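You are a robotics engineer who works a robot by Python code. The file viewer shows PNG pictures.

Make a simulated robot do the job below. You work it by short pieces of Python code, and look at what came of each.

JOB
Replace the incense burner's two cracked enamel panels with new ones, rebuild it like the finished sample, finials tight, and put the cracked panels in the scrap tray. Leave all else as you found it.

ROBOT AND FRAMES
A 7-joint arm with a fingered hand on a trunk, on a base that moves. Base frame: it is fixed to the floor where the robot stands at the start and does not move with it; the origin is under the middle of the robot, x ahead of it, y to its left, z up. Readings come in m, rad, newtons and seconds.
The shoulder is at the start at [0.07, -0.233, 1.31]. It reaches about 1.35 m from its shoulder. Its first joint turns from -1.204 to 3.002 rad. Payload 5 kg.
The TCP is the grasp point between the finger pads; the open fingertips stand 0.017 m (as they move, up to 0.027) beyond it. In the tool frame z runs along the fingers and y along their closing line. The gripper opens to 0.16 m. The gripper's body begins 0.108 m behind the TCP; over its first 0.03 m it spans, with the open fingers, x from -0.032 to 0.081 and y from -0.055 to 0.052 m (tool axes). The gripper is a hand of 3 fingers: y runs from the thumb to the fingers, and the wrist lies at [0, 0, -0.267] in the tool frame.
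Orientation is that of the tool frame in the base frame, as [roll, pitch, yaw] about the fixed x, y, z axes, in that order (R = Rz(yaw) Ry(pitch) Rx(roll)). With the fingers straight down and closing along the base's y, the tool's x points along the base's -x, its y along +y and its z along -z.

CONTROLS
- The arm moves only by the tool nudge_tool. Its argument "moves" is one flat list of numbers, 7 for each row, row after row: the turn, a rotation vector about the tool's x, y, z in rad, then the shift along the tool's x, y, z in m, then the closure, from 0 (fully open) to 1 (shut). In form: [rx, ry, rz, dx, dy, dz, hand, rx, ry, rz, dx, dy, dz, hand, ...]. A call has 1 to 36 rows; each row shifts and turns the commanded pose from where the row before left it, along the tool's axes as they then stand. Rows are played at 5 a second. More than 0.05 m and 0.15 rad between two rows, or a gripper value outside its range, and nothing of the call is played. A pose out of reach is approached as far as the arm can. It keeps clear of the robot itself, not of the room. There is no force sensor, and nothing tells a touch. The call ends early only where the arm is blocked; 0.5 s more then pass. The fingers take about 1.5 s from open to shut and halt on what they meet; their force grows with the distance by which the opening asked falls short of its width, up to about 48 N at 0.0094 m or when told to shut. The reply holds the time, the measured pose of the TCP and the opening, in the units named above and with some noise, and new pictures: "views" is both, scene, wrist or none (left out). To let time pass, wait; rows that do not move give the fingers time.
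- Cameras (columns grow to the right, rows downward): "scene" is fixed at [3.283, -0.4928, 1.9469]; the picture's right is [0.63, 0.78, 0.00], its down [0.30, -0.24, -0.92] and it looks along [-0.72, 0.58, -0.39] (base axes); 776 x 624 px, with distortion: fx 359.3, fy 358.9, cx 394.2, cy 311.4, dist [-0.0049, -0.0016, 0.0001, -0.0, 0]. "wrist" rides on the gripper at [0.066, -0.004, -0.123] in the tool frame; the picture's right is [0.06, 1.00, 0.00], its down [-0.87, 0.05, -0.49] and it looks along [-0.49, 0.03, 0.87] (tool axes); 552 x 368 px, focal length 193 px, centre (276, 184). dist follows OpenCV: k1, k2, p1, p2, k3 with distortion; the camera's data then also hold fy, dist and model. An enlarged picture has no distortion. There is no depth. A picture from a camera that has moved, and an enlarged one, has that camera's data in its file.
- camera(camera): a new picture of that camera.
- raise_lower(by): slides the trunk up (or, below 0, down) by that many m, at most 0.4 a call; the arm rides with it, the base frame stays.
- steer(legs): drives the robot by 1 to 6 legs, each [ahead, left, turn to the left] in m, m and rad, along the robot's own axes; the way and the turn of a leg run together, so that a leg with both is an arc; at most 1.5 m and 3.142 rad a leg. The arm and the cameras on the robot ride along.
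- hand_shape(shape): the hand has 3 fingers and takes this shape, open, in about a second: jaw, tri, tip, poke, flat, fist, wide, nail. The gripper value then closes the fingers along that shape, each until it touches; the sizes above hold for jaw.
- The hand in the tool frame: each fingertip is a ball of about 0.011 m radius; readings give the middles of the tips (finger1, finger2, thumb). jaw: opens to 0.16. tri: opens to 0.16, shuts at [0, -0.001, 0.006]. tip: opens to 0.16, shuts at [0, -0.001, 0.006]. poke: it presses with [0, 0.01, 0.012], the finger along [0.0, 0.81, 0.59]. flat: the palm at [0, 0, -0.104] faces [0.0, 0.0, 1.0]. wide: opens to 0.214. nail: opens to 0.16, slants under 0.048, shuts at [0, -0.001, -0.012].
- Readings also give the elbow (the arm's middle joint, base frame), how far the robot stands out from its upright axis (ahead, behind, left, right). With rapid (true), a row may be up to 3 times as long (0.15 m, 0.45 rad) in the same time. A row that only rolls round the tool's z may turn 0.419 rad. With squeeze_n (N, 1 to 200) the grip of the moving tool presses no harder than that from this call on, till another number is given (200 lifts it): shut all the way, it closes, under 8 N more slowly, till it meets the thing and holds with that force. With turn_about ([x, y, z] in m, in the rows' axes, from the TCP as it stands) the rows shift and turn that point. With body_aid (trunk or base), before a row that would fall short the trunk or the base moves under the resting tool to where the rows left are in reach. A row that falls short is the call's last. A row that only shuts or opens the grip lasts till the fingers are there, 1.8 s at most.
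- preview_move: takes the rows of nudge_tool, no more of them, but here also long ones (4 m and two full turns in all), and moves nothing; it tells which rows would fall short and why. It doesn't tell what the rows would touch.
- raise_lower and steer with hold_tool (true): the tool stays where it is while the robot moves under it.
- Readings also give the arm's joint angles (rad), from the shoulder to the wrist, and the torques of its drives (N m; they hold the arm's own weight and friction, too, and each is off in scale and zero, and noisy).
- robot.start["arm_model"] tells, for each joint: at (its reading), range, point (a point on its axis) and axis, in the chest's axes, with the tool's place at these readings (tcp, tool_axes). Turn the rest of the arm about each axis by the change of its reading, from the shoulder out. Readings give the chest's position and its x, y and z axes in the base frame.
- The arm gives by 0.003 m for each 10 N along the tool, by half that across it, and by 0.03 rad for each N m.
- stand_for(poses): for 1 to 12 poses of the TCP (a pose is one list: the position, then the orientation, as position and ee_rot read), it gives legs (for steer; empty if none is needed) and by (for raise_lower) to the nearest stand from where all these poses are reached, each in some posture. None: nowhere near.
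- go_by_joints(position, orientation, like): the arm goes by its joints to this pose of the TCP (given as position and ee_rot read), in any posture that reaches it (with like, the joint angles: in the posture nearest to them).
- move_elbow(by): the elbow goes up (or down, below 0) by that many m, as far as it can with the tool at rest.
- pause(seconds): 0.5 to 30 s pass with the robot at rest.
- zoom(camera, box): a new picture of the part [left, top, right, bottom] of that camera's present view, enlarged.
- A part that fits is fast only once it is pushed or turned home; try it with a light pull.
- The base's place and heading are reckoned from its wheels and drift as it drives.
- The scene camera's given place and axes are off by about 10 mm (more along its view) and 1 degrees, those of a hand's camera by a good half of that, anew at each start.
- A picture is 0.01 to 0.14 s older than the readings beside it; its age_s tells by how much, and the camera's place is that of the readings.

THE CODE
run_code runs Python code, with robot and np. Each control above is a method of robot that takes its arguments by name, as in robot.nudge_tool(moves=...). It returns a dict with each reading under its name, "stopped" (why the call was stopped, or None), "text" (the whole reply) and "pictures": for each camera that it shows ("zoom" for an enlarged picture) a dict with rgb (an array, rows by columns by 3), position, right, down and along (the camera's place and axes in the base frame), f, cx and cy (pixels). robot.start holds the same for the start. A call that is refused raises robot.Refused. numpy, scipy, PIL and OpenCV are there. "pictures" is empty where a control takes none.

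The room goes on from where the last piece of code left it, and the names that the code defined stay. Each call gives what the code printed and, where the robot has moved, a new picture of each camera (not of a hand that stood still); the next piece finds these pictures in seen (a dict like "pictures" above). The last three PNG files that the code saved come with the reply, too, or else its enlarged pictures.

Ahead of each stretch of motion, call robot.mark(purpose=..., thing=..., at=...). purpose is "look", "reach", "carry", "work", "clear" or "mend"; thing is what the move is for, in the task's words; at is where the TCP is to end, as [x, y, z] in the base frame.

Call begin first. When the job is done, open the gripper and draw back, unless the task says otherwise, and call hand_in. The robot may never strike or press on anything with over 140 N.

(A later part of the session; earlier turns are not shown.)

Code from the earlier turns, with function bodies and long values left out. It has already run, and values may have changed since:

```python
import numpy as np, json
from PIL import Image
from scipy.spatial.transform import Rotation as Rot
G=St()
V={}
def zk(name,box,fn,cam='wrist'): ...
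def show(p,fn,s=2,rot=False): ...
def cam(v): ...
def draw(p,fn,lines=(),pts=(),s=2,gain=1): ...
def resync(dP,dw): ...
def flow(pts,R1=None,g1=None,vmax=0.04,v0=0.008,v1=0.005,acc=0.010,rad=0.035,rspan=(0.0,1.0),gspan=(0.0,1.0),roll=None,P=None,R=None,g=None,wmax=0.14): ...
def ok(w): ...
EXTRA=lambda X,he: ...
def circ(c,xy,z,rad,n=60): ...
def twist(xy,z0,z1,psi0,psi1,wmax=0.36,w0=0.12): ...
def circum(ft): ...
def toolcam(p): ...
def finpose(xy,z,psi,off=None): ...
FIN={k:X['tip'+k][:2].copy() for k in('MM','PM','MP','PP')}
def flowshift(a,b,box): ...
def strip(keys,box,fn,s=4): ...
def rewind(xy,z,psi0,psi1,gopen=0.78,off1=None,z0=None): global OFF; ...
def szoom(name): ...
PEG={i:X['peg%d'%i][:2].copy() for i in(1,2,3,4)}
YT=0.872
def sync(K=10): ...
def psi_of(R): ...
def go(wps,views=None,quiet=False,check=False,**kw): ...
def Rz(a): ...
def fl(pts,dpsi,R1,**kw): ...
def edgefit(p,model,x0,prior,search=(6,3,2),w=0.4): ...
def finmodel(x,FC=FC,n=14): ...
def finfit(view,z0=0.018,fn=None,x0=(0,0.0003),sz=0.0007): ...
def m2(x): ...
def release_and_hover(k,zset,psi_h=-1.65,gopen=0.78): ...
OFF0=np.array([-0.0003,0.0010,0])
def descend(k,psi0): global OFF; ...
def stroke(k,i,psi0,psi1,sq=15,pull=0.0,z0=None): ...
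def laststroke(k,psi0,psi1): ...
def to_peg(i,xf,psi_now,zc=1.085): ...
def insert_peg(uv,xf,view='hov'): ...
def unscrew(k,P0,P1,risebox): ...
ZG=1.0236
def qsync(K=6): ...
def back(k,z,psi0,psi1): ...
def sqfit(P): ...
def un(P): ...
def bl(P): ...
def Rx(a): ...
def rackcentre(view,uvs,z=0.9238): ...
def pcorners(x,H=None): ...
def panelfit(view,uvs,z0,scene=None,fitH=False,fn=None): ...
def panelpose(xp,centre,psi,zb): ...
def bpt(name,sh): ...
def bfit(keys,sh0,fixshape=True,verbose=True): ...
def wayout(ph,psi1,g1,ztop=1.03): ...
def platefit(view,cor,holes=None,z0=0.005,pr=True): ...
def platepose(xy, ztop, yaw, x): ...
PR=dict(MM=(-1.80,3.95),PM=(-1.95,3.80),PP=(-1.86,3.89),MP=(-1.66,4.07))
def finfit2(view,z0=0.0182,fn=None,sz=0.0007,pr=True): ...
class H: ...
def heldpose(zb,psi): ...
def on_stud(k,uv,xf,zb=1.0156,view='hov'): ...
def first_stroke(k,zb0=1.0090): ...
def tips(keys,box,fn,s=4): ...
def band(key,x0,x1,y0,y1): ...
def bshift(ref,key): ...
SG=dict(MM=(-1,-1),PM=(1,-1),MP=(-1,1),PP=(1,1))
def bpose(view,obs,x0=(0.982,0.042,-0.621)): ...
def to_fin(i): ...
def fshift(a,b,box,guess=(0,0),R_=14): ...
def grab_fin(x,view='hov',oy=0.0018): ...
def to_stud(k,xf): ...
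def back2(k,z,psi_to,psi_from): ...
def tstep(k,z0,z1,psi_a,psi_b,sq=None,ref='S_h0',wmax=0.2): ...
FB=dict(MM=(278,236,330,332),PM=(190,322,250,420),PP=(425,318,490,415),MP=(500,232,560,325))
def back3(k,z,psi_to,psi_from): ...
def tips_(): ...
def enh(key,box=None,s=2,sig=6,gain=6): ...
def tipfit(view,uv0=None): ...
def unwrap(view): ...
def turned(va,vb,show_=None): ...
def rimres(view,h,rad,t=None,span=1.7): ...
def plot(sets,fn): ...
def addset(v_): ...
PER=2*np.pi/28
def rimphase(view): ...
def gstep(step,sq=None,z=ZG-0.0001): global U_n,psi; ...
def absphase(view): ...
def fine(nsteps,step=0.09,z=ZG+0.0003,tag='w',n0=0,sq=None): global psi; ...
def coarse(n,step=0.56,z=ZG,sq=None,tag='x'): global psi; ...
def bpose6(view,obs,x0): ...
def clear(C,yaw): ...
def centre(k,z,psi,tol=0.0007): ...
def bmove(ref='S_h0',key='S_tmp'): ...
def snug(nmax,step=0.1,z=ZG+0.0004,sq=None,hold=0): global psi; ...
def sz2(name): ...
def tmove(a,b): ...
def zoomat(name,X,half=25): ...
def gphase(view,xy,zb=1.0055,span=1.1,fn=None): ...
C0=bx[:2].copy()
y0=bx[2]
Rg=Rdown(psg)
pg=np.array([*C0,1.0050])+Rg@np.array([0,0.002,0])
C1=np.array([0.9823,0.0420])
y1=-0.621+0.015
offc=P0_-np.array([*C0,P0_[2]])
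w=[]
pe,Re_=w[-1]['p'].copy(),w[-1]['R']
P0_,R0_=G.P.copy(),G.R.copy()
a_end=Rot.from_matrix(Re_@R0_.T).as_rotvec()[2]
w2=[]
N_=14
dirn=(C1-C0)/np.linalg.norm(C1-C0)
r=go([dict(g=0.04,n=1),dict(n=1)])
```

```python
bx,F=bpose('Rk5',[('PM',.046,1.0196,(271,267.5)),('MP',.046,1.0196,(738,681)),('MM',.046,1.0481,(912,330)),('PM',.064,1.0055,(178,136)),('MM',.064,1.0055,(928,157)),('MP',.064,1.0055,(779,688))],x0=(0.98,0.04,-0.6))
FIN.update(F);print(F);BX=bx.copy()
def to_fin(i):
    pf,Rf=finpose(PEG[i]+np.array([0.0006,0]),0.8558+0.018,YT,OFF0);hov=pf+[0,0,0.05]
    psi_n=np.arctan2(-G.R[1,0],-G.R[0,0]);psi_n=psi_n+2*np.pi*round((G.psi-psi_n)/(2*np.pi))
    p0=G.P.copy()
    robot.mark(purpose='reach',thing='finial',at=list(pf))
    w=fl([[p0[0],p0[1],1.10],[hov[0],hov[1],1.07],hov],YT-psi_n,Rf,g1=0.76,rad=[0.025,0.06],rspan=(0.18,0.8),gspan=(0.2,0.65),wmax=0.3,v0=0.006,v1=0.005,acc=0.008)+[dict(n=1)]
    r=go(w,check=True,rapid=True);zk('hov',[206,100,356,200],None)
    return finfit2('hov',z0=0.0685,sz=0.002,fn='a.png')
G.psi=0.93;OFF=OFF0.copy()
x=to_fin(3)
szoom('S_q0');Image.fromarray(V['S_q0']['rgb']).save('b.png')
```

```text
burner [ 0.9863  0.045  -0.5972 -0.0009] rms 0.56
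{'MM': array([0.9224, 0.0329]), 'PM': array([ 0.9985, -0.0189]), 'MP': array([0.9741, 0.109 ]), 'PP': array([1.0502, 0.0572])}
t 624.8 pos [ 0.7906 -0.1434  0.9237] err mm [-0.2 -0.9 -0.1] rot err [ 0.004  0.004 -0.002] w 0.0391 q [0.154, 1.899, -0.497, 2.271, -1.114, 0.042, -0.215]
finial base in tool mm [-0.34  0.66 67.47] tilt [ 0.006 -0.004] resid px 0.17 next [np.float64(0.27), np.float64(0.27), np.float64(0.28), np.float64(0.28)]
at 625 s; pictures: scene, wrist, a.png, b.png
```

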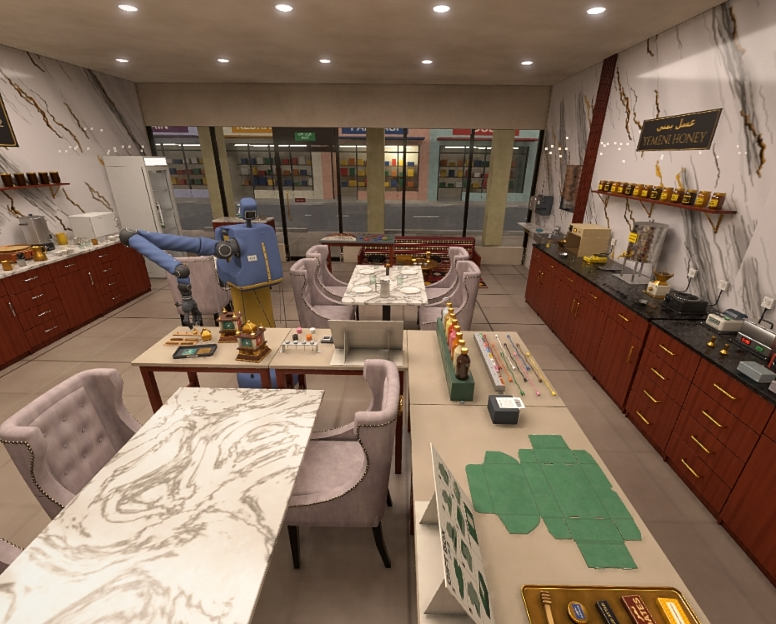

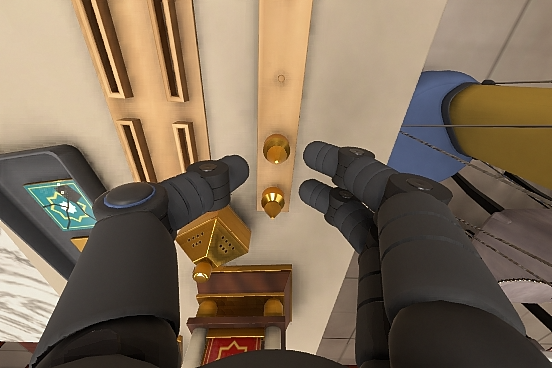

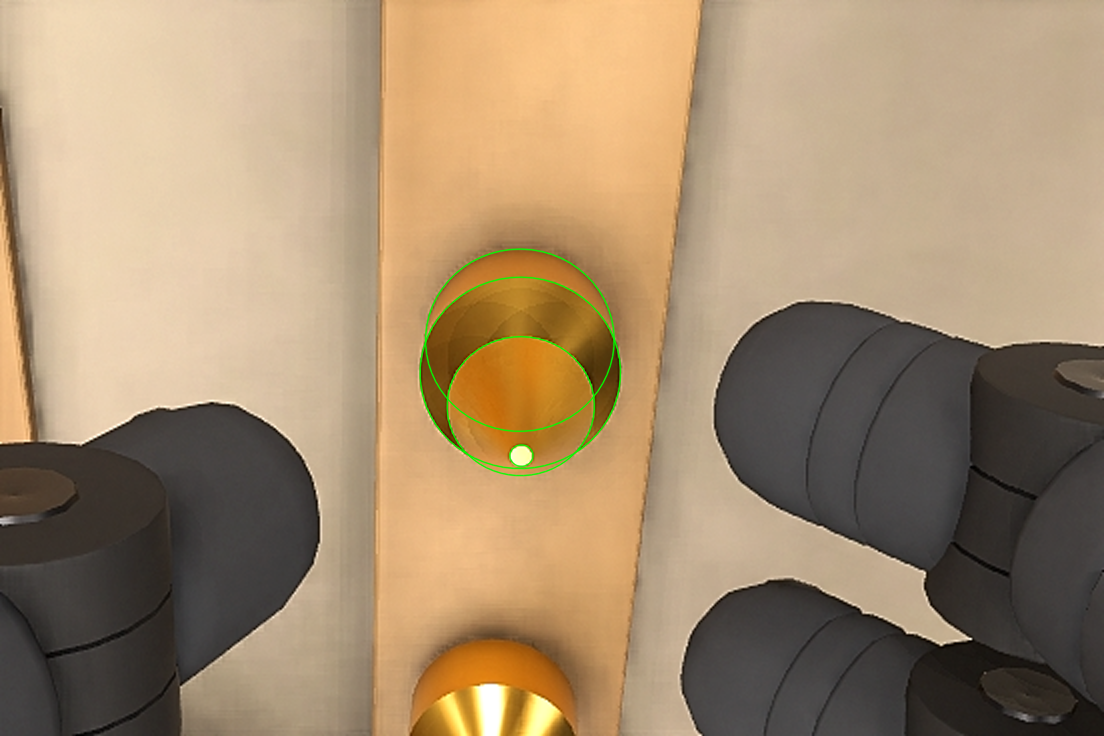

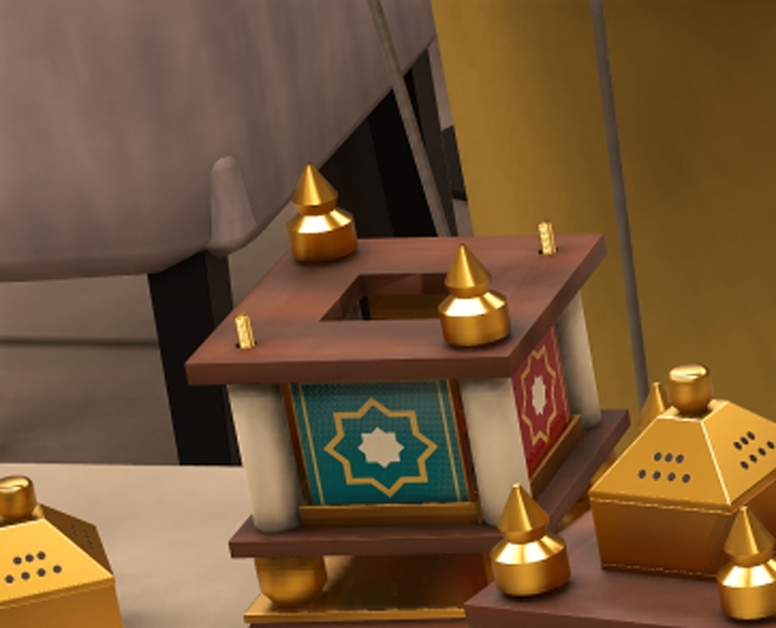

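```python
fP=fshift('S_h','S_q0',FB['PP'],(17,-75));fM=fshift('S_h','S_q0',FB['MM'],(11,-74));sP=fshift('S_p1','S_q0',(216,302,250,334),(13,3));sM=fshift('S_p1','S_q0',(522,211,552,243),(9,2))
print(fP,fM,sP,sM)
print('bands PP',band('S_h',443,450,357,402)-77,band('S_q0',460,467,283,328),'MM',band('S_h',296,303,272,317)-77,band('S_q0',307,314,198,243))
print('sum of finial drops px',(fP[1]+77)+(fM[1]+77)-(sP[1]-0.26)-(sM[1]+0.08))
xf=grab_fin(x,oy=0.0008)
assert abs(xf[2]-0.0183)<0.002 and abs(xf[3])<0.1
CB3=np.array(BX[:2]);xf=to_stud('PM',xf)
```

```text
[ 16.75 -75.12   0.99] [ 11.36 -73.2    0.86] [12.91  2.79  0.95] [ 9.16 -0.61  0.82]
bands PP [296.57 314.06] [298.6  315.77] MM [212.45 229.34] [215.86 232.54]
sum of finial drops px 3.6799999999999926
finial at [ 0.7897 -0.1429  0.8559] step [ -0.5  -1.2 -49.9]
t 631.9 pos [ 0.7877 -0.1451  0.8735] err mm [-2.5 -1.5 -0.3] rot err [ 0.006  0.007 -0.   ] w 0.0186 q [0.113, 1.831, -0.529, 2.239, -1.093, -0.037, -0.244]
[0. 3.] 23.7
finial base in tool mm [-2.05  1.48 18.  ] tilt [ 0.02  -0.006] resid px 0.18 next [np.float64(0.21), np.float64(0.21), np.float64(0.22), np.float64(0.24)]
t 639.3 pos [ 0.9974 -0.0158  1.0817] err mm [-0.1  1.3 -0.9] rot err [-0.002  0.001  0.001] w 0.0163 q [-0.44, 2.347, 0.204, 2.053, -0.923, 0.438, -2.857]
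[-0.9  2.6] 22.0
finial base in tool mm [-2.13  1.87 18.81] tilt [ 0.109 -0.044] resid px 0.19 next [np.float64(0.27), np.float64(0.28), np.float64(0.53), np.float64(0.65)]
predicted stud [533.9782 356.9028]
at 639 s; pictures: scene, wrist, z0.png, z1.png
```

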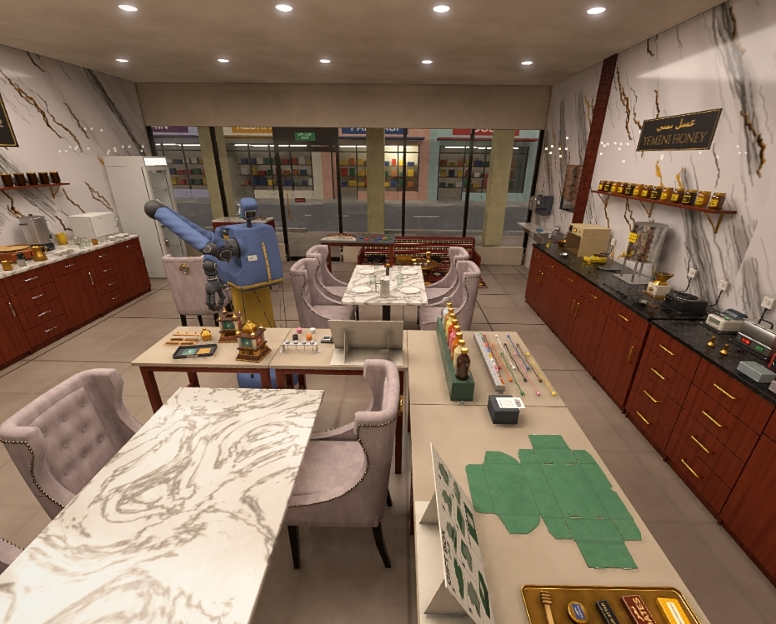

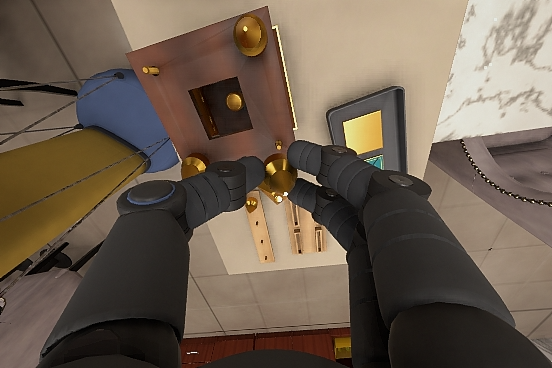

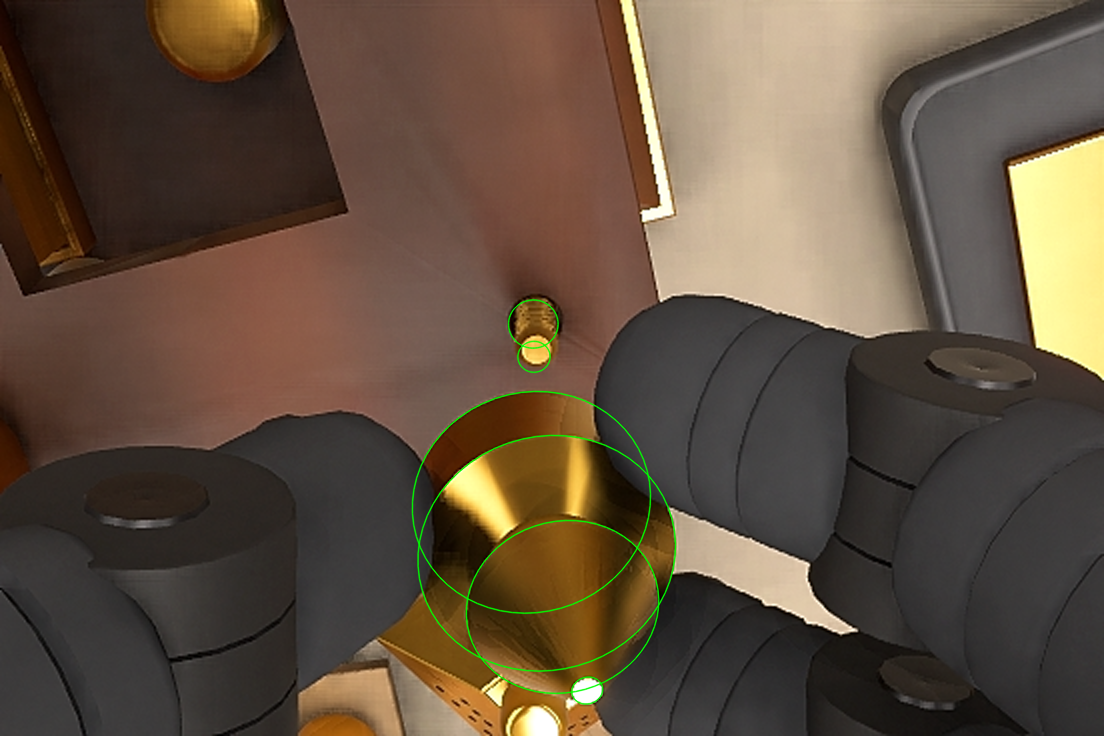

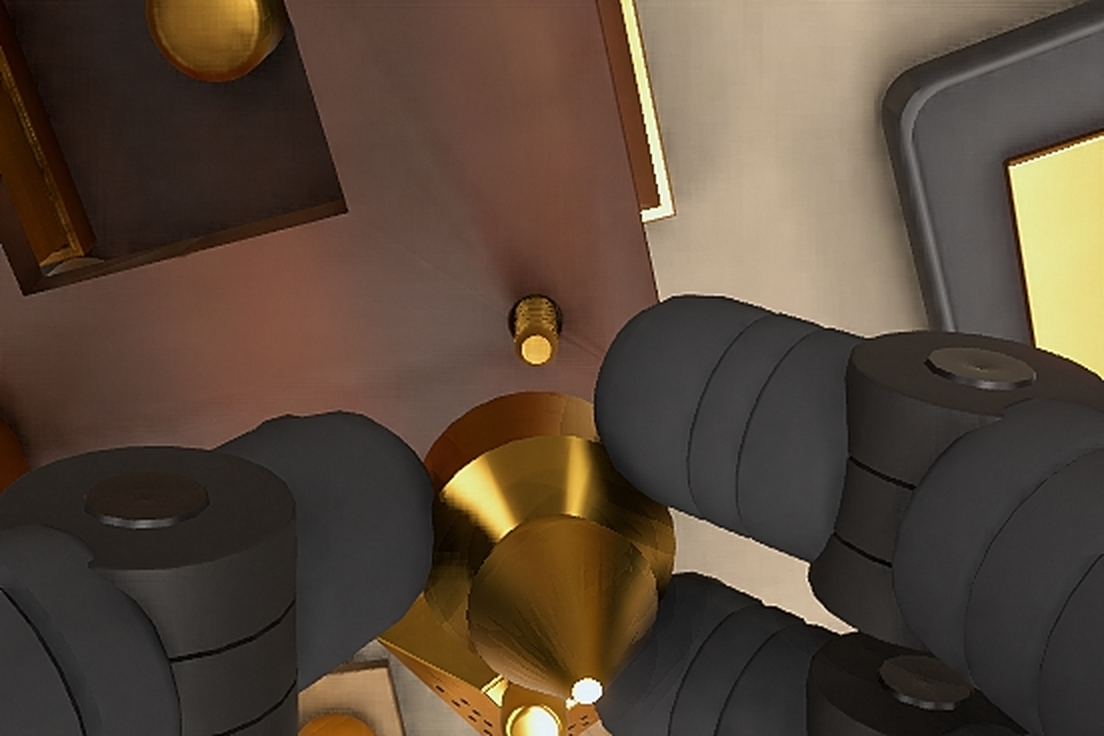

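```python
k='PM';PR['PM']=(-1.80,3.77)
x=on_stud('PM',(536,350),xf)
e=(np.array(G.last['position'])-G.P)*1000
assert e[2]<1.8 and abs(x[2]-xf[2])<0.0012,(e,x)
szoom('S_q1')
x=first_stroke('PM');psi=PR['PM'][0];PR['PM']=(-1.95,3.80)
szoom('S_q2');print(bshift('S_q0','S_q2'))
def studtop(key,xc,y0,y1):
    g=V[key]['rgb'][y0:y1,xc-8:xc+9].astype(float);s=(g[...,0]+g[...,1]).astype(float)
    # top edge of the bright stud
    prof=s[:,5:12].mean(1);d=np.diff(prof);i=int(np.argmax(d));a,b=max(0,i-3),i+4;ww=np.clip(d[a:b],0,None);return round(y0+0.5+(np.arange(a,a+len(ww))*ww).sum()/ww.sum(),2)
print('PM stud top',studtop('S_p1',228,298,322),studtop('S_q0',241,301,325),'MP',studtop('S_p1',536,208,232),studtop('S_q0',545,210,234))
print('tight bands: PM',band('S_h',213,220,360,405)-77,'MP',band('S_h',521,528,268,313)-77)
tips(['S_z1','S_q0','S_q2'],(190,225,280,355),'b.png',s=3)
```

```text
stud [ 0.9994 -0.0184  1.0196] track err [ 0.6  1.3 -0.2] axis vs FIN mm [ 0.3 -0.9]
t 641.2 pos [ 0.9977 -0.0163  1.0339] err mm [ 0.1 -0.5 -0.3] rot err [ 0.003 -0.004 -0.002] w 0.0163 q [-0.489, 2.325, 0.197, 2.133, -0.874, 0.215, -2.763]
finial base in tool mm [-1.88  1.88 18.8 ] tilt [ 0.107 -0.032] resid px 0.22 next [np.float64(0.22), np.float64(0.22), np.float64(0.56), np.float64(0.64)]
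[30.29, 26.95, 11.98, -6.66, -0.3, -0.51, 0.17]
t 646.1 pos [ 0.9941 -0.0169  1.027 ] err mm [-0.9 -0.2  0.3] rot err [-0.002  0.004 -0.006] w 0.0163 q [-0.689, 1.99, 0.635, 2.105, -1.237, 0.143, 2.697]
[-0.2  3.4] 21.4 [26.47, 27.09, 15.85, -1.54, 0.15, 0.34, 0.09]
finial base in tool mm [ 1.43 -0.55 18.82] tilt [0.07  0.009] resid px 0.58 next [np.float64(0.58), np.float64(0.64), np.float64(0.75), np.float64(0.77)]
base [ 0.9962 -0.0147  1.0083]
[(-0.02, -0.01), (-0.06, -0.11), (-0.01, -0.01)]
PM stud top 313.07 315.56 MP 221.92 222.55
tight bands: PM [300.23 317.53] MP [209.52 226.05]
at 646 s; pictures: scene, wrist, a.png, b.png
```

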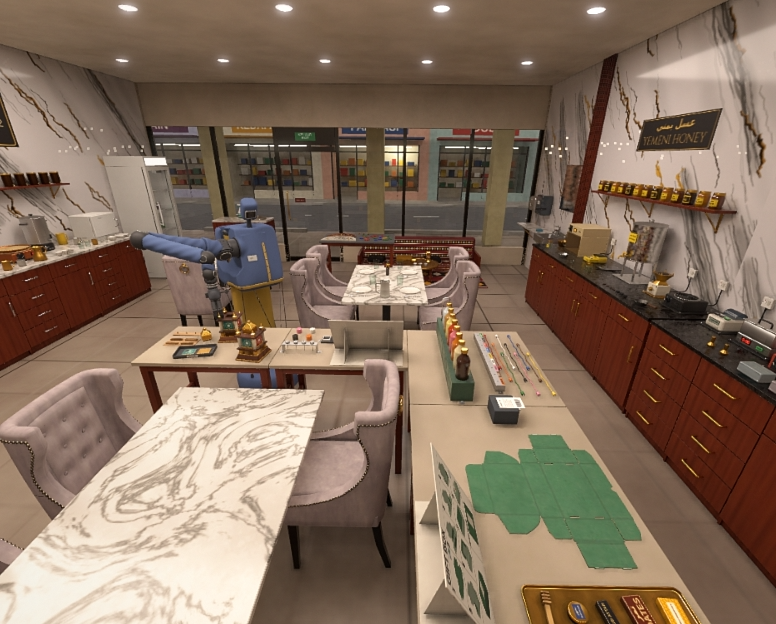

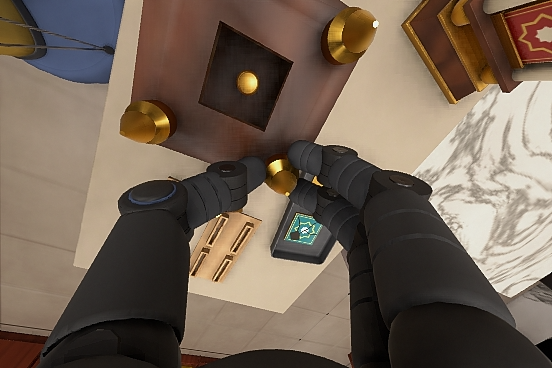

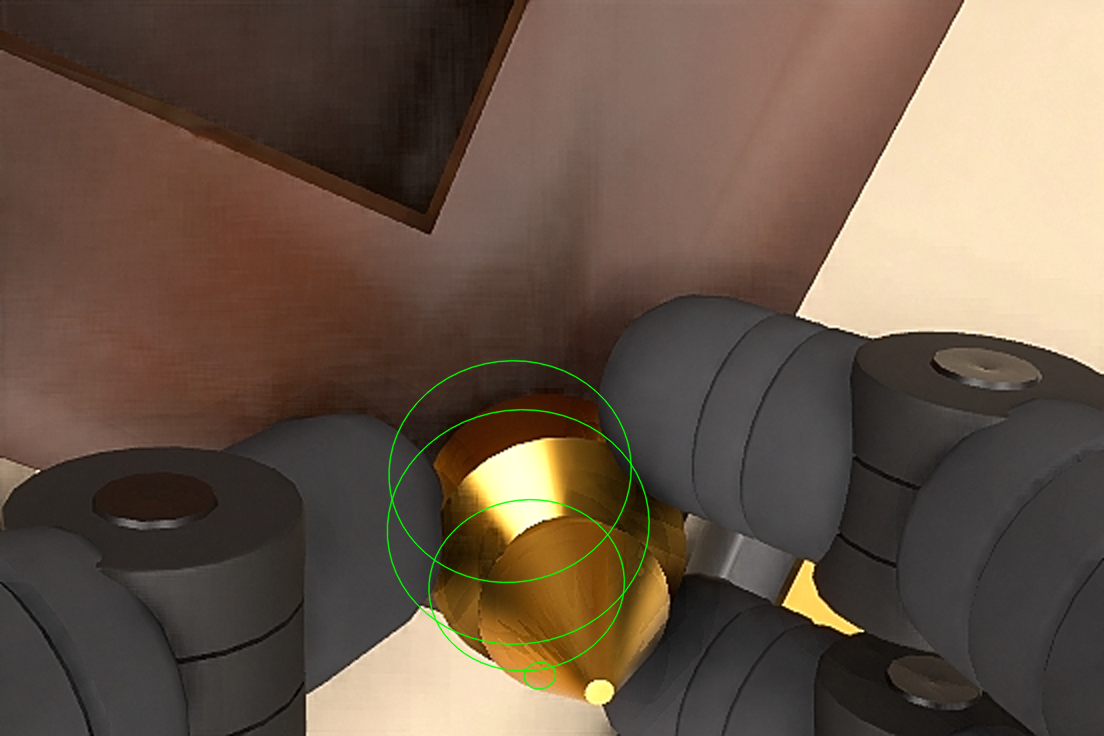

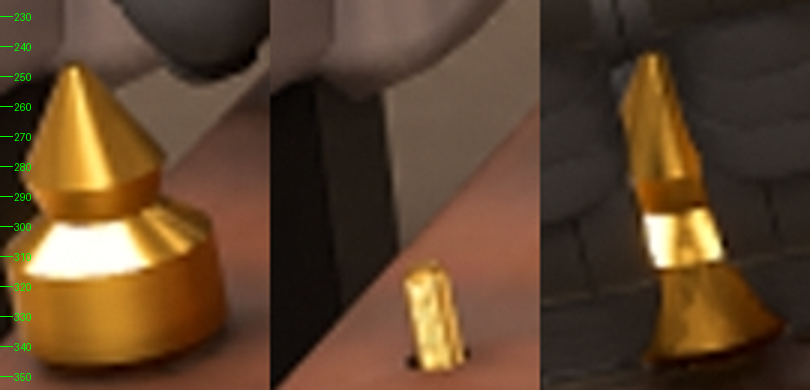

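```python
def sproj(key,X):
    p=V[key];d=np.array(X)-p['position'];return np.array([p['cx']+p['f']*(d@p['right'])/(d@p['along']),p['cy']+p['f']*(d@p['down'])/(d@p['along'])])
def bpt(x,q): return np.array([x[0],x[1],0])+Rz(x[2])@np.array(q)
X00=np.array([0.9823,0.042,-0.621])
def pshift(x,q): return sproj('S_q0',bpt(x,q))-sproj('S_q0',bpt(X00,q))
FQ={k_:(SG[k_][0]*.046,SG[k_][1]*.046,1.026) for k_ in SG}
print('wrist-measured pose:',{k_:pshift(BX,FQ[k_]).round(2) for k_ in SG})
Image.fromarray(np.vstack([np.hstack([V[k_]['rgb'][380:628,200:640] for k_ in ('S_z1','S_q0')])]).repeat(1,0)).resize((1320,372),Image.LANCZOS).save('a.png')
PA=dict(deckL=((212,520,250,558),(0.056,-0.056,0.915)),footL=((238,556,318,606),(0.045,-0.045,0.897)),deckR=((590,402,626,440),(-0.056,0.056,0.915)),chan=((285,497,330,528),(0.05,-0.03,0.925)),chanR=((425,492,468,524),(0.05,0.03,0.925)),baseL=((228,596,262,622),(0.055,-0.055,0.885)))
for ref in ('S_z1','S_p1'):
    print(ref,{n_:(fshift(ref,'S_q0',b,tuple(np.round(pshift(BX,q)).astype(int)) if n_!='baseL' else (13,0),4).tolist(),pshift(BX,q).round(1).tolist()) for n_,(b,q) in PA.items() if n_!='baseL'})
```

```text
wrist-measured pose: {'MM': array([6.71, 2.18]), 'PM': array([12.36,  2.2 ]), 'MP': array([8.51, 0.18]), 'PP': array([14.26,  0.05])}
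S_z1 {'deckL': ([13.2, 3.96, 0.99], [12.6, 2.6]), 'footL': ([13.23, 3.27, 0.98], [12.1, 2.4]), 'deckR': ([9.33, 1.93, 0.97], [7.9, -0.0]), 'chan': ([14.51, 3.16, 0.94], [12.8, 2.0]), 'chanR': ([15.33, 1.6, 0.95], [14.0, 0.4])}
S_p1 {'deckL': ([12.76, 3.68, 0.99], [12.6, 2.6]), 'footL': ([12.55, 3.39, 0.99], [12.1, 2.4]), 'deckR': ([9.93, 1.36, 0.97], [7.9, -0.0]), 'chan': ([13.47, 3.23, 0.92], [12.8, 2.0]), 'chanR': ([14.85, 2.15, 0.95], [14.0, 0.4])}
at 646 s; pictures: a.png
```

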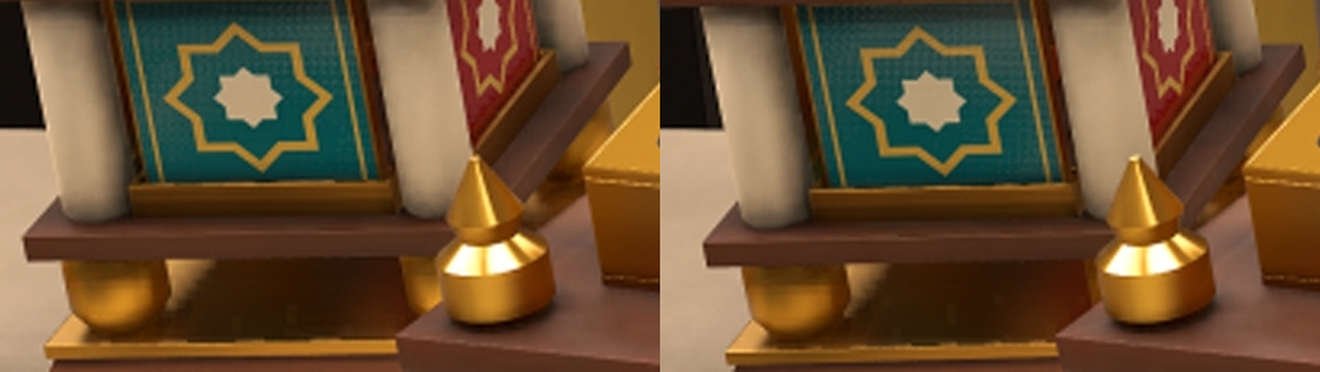

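```python
OFF=OFF0.copy();P0,P1=PR[k];z=ZG+0.0033
def regrip_ok():
    zk('c0',[248,153,308,201],None);t=tipfit('c0');print('  tip in tool',(t[:2]*1000).round(1));return t
def run_stroke(i,z,psi_from):
    back2(k,z,P1,psi_from);t=regrip_ok()
    assert abs(t[0]+0.0003)<0.0017 and abs(t[1]-0.0008)<0.002,t
    z=stroke(k,i,P1,P0,sq=10,pull=0.0,z0=z-0.0002)+0.0002
    szoom('S_tmp');b=bshift('S_q0','S_tmp');print('  band',band('S_tmp',*BANDBOX[k]),b,tips_())
    assert circum(G.last['fingertips'])[1]>0.0200
    return z
BANDBOX=dict(PM=(227,232,283,330),MP=(531,536,195,240))
print(band('S_q2',*BANDBOX[k]))
z=run_stroke(1,z,psi)
z=run_stroke(2,z,P0)
z=run_stroke(3,z,P0)
tips(['S_z1','S_q2','S_tmp'],(190,225,280,355),'b.png',s=3)
```

```text
[296.3  313.36]
  tip in tool [-0.2  1.5]
stroke 1 t 656.3 err [1.4 0.4 0. ] q7 2.829 centre [0.  0.1] [0.  0.6] 21.8 tq [30.54, 25.93, 15.24, -2.75, -0.89, 0.09, 0.21]
  band [298.42 315.85] [(-0.04, -0.01), (-0.18, -0.02), (-0.01, -0.03)] [[15.4, 16.0, 5.6], [-14.9, 16.4, 6.0], [-0.2, -21.2, 5.7]]
  tip in tool [-0.   1.8]
stroke 2 t 666.6 err [-0.8 -0.8 -1. ] q7 2.834 centre [1.  1.2] [-0.3  1.6] 19.9 tq [30.67, 27.85, 16.09, -2.83, 0.57, 0.06, -0.12]
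  band [300.63 317.76] [(-0.05, -0.02), (-0.2, -0.03), (0.0, -0.03)] [[14.7, 14.7, 5.8], [-14.9, 15.2, 6.3], [0.1, -18.3, 4.7]]
Traceback (most recent call last):
  File "code186", line 15, in <module>
    z=run_stroke(2,z,P0)
  File "code186", line 10, in run_stroke
    assert circum(G.last['fingertips'])[1]>0.0200
           ^^^^^^^^^^^^^^^^^^^^^^^^^^^^^^^^^^^^^^
AssertionError
at 667 s; pictures: scene, wrist, 1197_zoom.png, 1207_zoom.png, 1210_zoom.png
```

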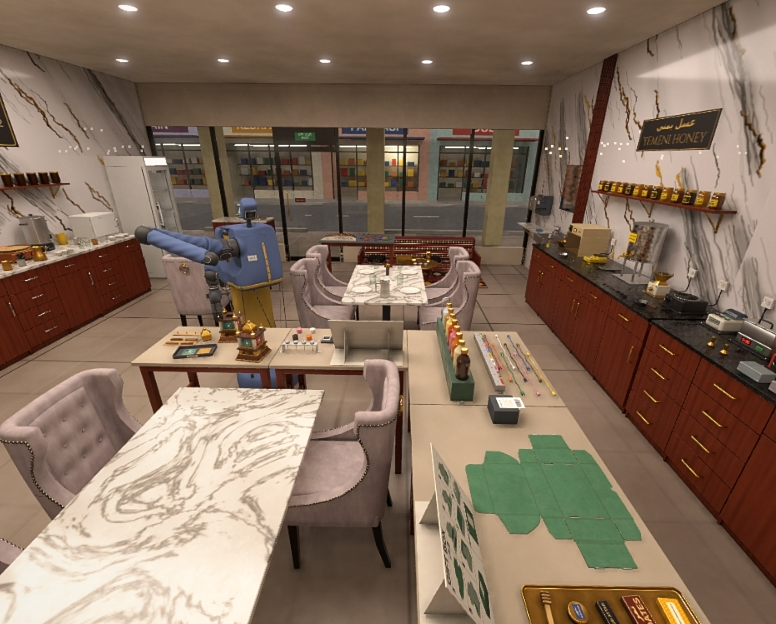

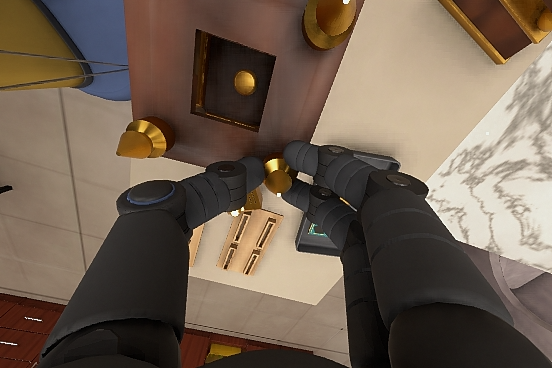

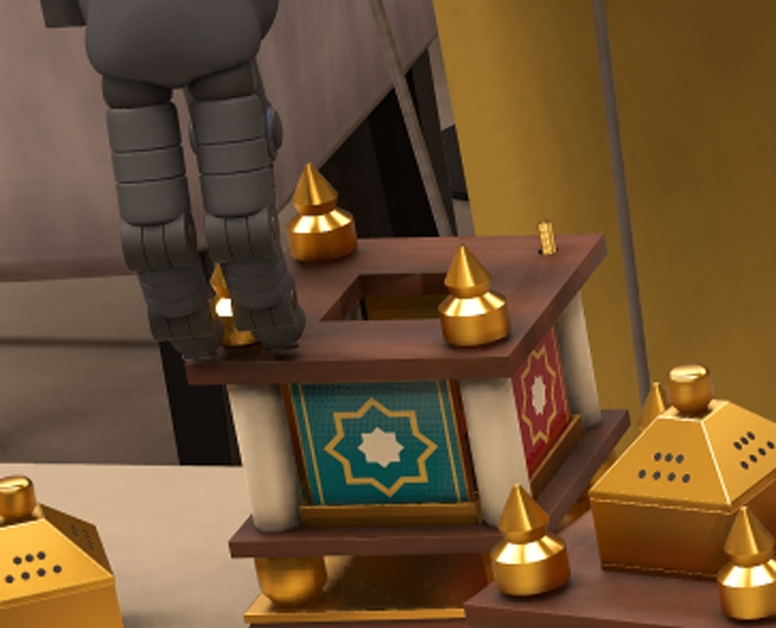

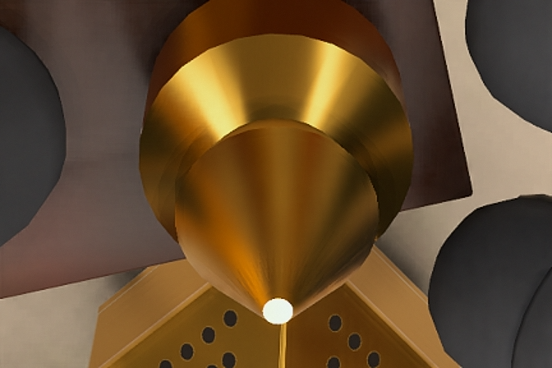

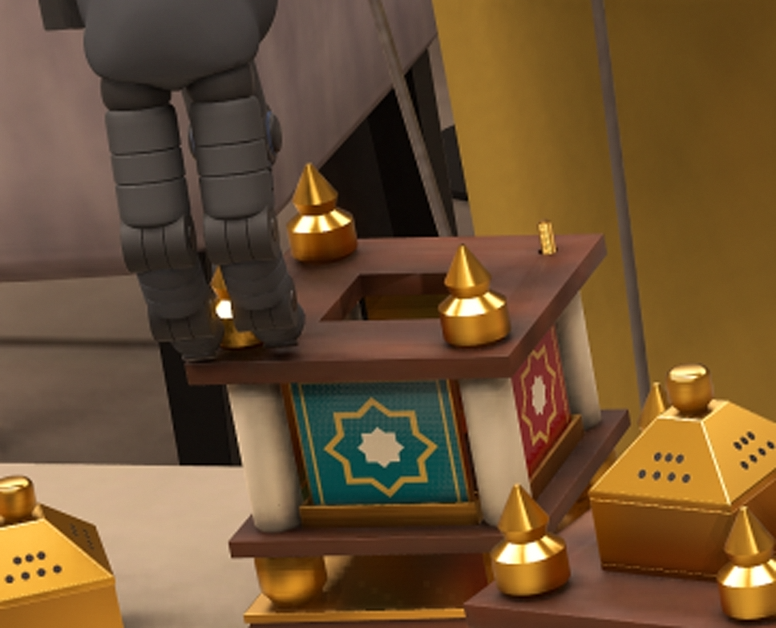

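```python
z=ZG+0.0012;pa=P0+3.7
back2(k,z,pa,P0);t=regrip_ok();assert abs(t[0]+0.0003)<0.0017 and abs(t[1]-0.0008)<0.002,t
r=go([dict(g=1.0,n=1)],squeeze_n=10,quiet=True);print(tips_())
assert min(r['fingertips'][0][1],r['fingertips'][1][1])>0.0135
r=go(twist(FIN[k],z,z-0.0006,pa,P0,wmax=0.38),rapid=True,quiet=True);print(tips_(),r['joint torques'][6])
szoom('S_tmp');print(band('S_tmp',*BANDBOX[k]),bshift('S_q0','S_tmp'))
z=ZG+0.0007
back2(k,z,P1,P0);t=regrip_ok();psi=P1
szoom('S_h0');print(band('S_h0',*BANDBOX[k]));Image.fromarray(V['S_h0']['rgb']).save('a.png')
```

```text
tip in tool [-1.1 -0.1]
[[14.5, 10.9, 5.4], [-14.7, 10.8, 6.5], [0.1, -23.1, 4.7]]
Traceback (most recent call last):
  File "code187", line 5, in <module>
    assert min(r['fingertips'][0][1],r['fingertips'][1][1])>0.0135
           ^^^^^^^^^^^^^^^^^^^^^^^^^^^^^^^^^^^^^^^^^^^^^^^^^^^^^^^
AssertionError
at 672 s; pictures: scene, wrist, 1221_zoom.png
```

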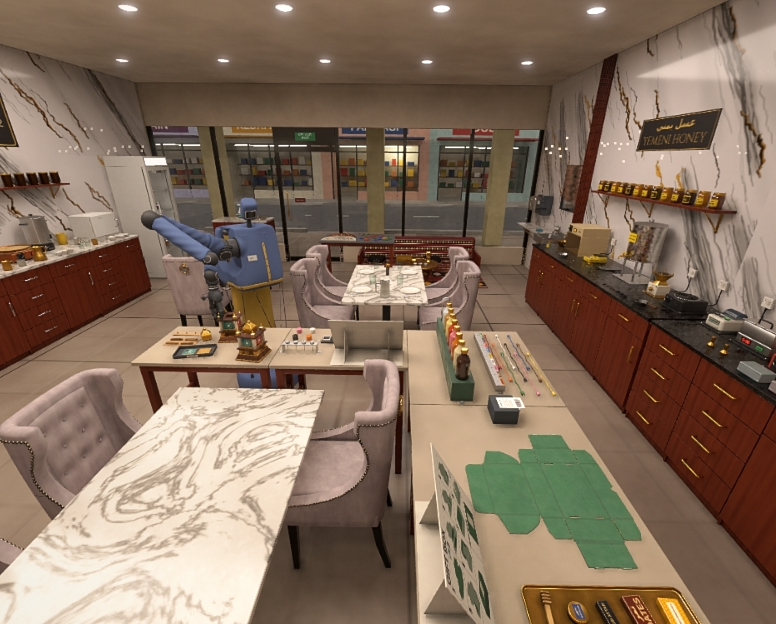

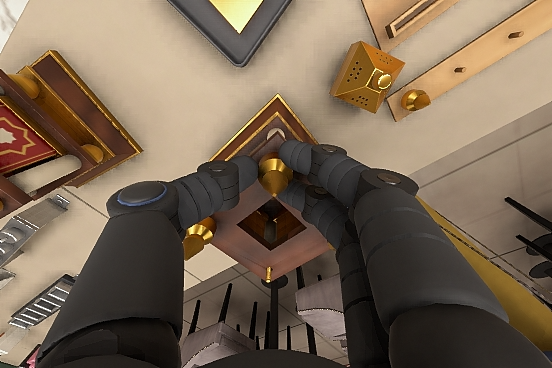

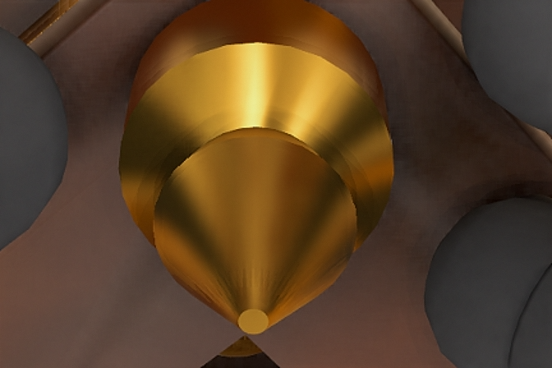

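```python
r=go([dict(g=0.80,n=1)],quiet=True,squeeze_n=7);print(qsync(),tips_())
szoom('S_tmp');print(bshift('S_q0','S_tmp'));t=regrip_ok()
p,R=finpose(FIN[k],z,pa);dpos=R@np.array([t[0]+0.0003,t[1]-0.0014,0]);print('shift mm',(dpos*1000).round(1),((G.P-p)*1000).round(1))
```

```text
[-0.8 -0.  -0.2] [[15.3, 26.4, 6.3], [-14.8, 25.9, 6.2], [0.5, -28.4, 4.7]]
[(-0.03, -0.01), (-0.11, 0.0), (-0.01, 0.01)]
  tip in tool [-0.9 -0.3]
shift mm [1.6 0.9 0. ] [-0.8 -0.  -0.2]
at 673 s; pictures: scene, wrist, 1231_zoom.png, 1232_zoom.png
```

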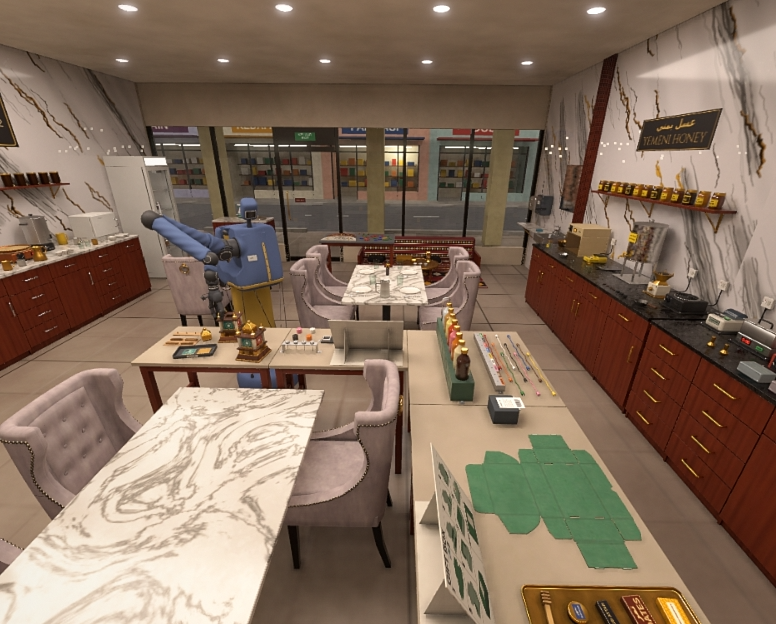

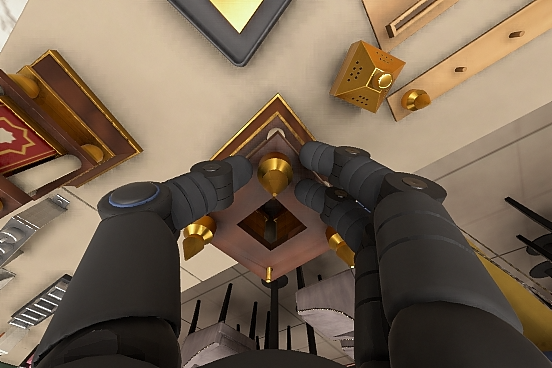

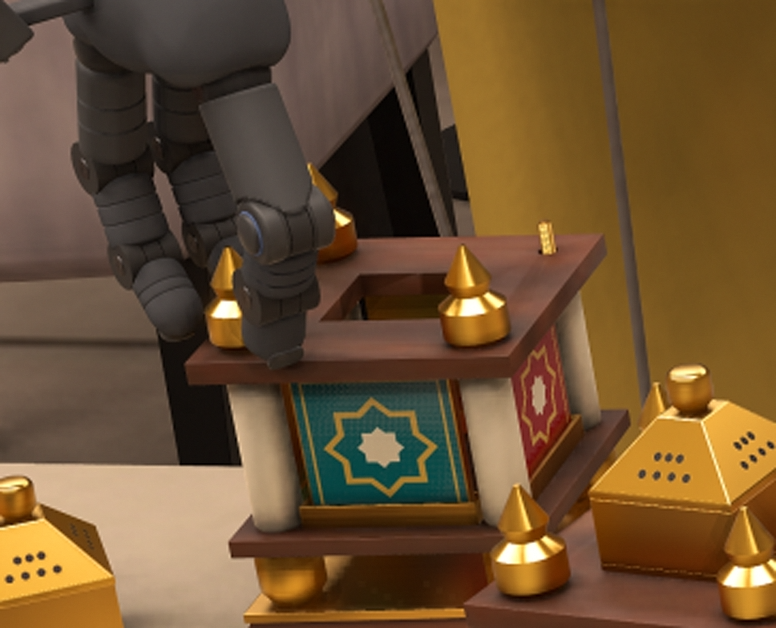

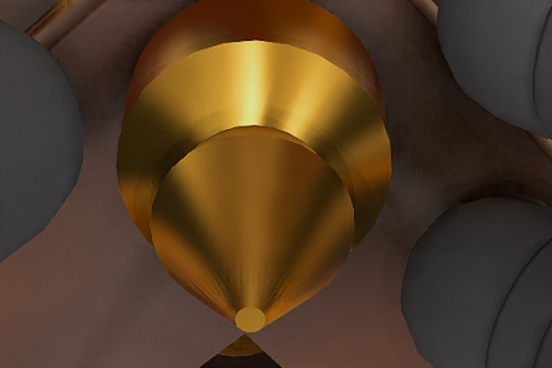

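```python
FIN['PM']=FIN['PM']+np.array([0.0007,0.0002])
p,R=finpose(FIN[k],z,pa)
r=go([dict(p=p,R=R,n=1),dict(g=1.0,n=1),dict(n=1)],squeeze_n=7,quiet=True);print(r['t'],tips_(),circum(r['fingertips']))
assert min(r['fingertips'][0][1],r['fingertips'][1][1])>0.0135
r=go(twist(FIN[k],z,z-0.0006,pa,P0,wmax=0.38),rapid=True,quiet=True);print(tips_(),r['joint torques'][6])
szoom('S_tmp');print(band('S_tmp',*BANDBOX[k]),bshift('S_q0','S_tmp'))
z=ZG+0.0007
back2(k,z,P1,P0);t=regrip_ok();psi=P1
szoom('S_h0');print(band('S_h0',*BANDBOX[k]));Image.fromarray(V['S_h0']['rgb']).save('a.png')
```

```text
674.9 [[14.4, 15.2, 5.8], [-14.8, 14.6, 6.4], [0.2, -20.2, 4.3]] (array([0.0001, 0.0004]), np.float64(0.020589119877390285))
[[14.6, 9.8, 5.0], [-14.9, 12.6, 5.5], [0.2, -17.8, 3.8]] 0.12
[301.43 319.1 ] [(0.01, -0.1), (-0.11, -0.06), (0.03, -0.03)]
  tip in tool [-0.2  1.6]
[301.37 310.07]
at 683 s; pictures: scene, wrist, a.png
```

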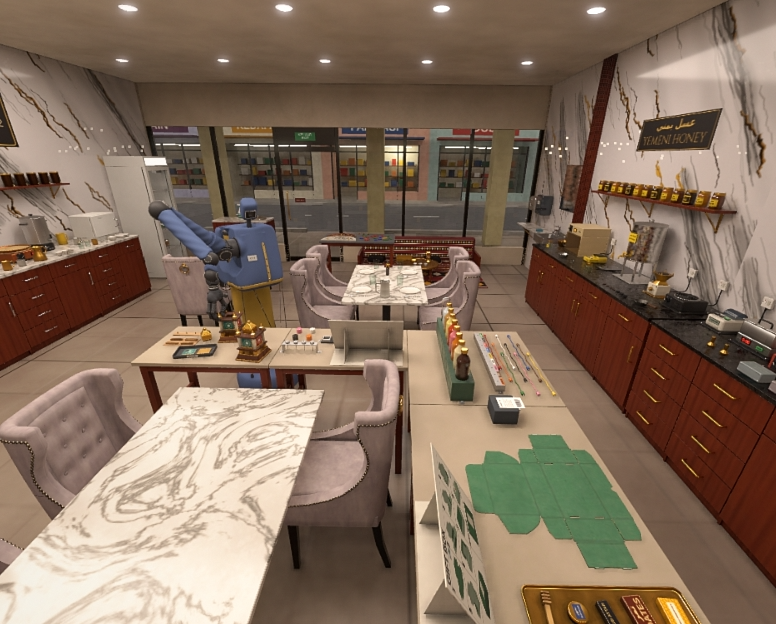

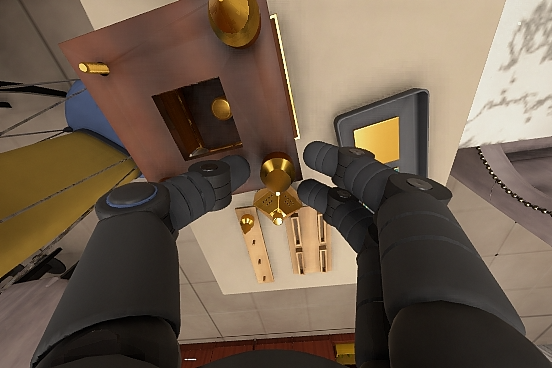

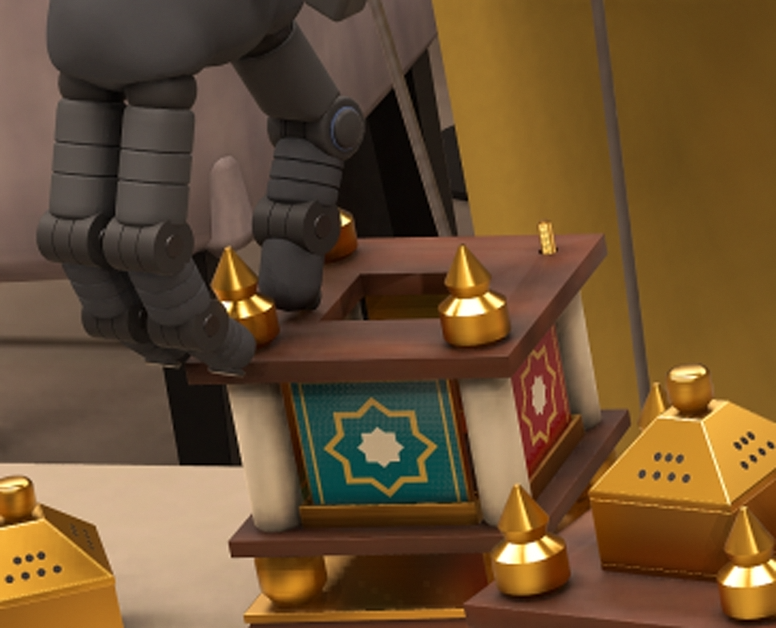

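```python
def close_safe(sq=7):
    r=go([dict(g=1.0,n=1)],squeeze_n=sq,quiet=True);f=r['fingertips']
    if min(f[0][1],f[1][1])<0.0128:
        go([dict(g=0.80,n=1)],quiet=True);print('too deep, opened again',f);raise RuntimeError('deep')
    print('closed',tips_());return r
def gauge(nmax,step=0.336,z=ZG+0.0004,sq=None,lim=0.0085):
    """turn in steps; report the slip of the finial in the hand (mod one facet)"""
    global psi
    zk('f0',[248,153,308,201],None);p0=rimphase('f0')[0]
    for i in range(nmax):
        if psi-step<PR[k][0]: return 'range'
        kw={} if sq is None else dict(squeeze_n=sq)
        n=2 if step>0.15 else 1;w=[dict(zip(('p','R'),finpose(FIN[k],z,psi-step*(j+1)/n)),n=1) for j in range(n)]
        r=go(w,quiet=True,rapid=True,**kw);psi-=step;f=r['fingertips']
        if min(f[0][1],f[1][1])<lim-0.002: print('deep',tips_());return 'grip'
        zk('f1',[248,153,308,201],None);szoom('S_tmp');m,b=bmove()
        try: rp=rimphase('f1')
        except Exception: print('no rim',tips_(),b);return 'grip'
        d=(rp[0]-p0+0.04)%PER-0.04;p0=rp[0]
        print('psi %.2f slip %+.3f'%(psi,d),rp[1:],'fingers',[q[1] for q in tips_()],'tq',r['joint torques'][6],'burner %.2f'%m)
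        if m>0.9: return 'burner'
        if d>0.06: return 'slip'
        if min(f[0][1],f[1][1])<lim: return 'grip'
    return 'more'
close_safe()
z=ZG+0.0010
r=go(twist(FIN[k],z,z-0.0003,psi,psi-2.6,wmax=0.36),rapid=True,quiet=True);psi-=2.6;print(tips_(),r['joint torques'][6])
res=gauge(7,z=ZG+0.0006) if min(r['fingertips'][0][1],r['fingertips'][1][1])>0.0095 else 'grip'
print(res)
if res in('grip','burner'): go([dict(g=0.78,n=1)],quiet=True);qsync()
show(V['f1'],'a.png');Image.fromarray(V['S_tmp']['rgb']).save('b.png')
```

```text
closed [[14.3, 17.5, 6.1], [-14.9, 17.7, 5.7], [-0.6, -21.1, 5.3]]
[[15.5, 17.3, 7.0], [-15.1, 16.8, 5.5], [-0.6, -21.1, 5.3]] -0.23
psi 0.86 slip -0.003 (14, 48, np.float64(1.38)) fingers [17.3, 16.8, -21.1] tq -0.03 burner 0.04
psi 0.53 slip +0.000 (16, 48, np.float64(1.38)) fingers [17.3, 16.8, -21.1] tq 0.13 burner 0.04
psi 0.19 slip +0.009 (15, 48, np.float64(1.33)) fingers [17.3, 16.8, -21.1] tq 0.24 burner 0.06
psi -0.14 slip +0.168 (11, 48, np.float64(0.86)) fingers [13.1, 15.7, -18.0] tq 0.05 burner 0.05
slip
at 690 s; pictures: scene, wrist, a.png, b.png
```

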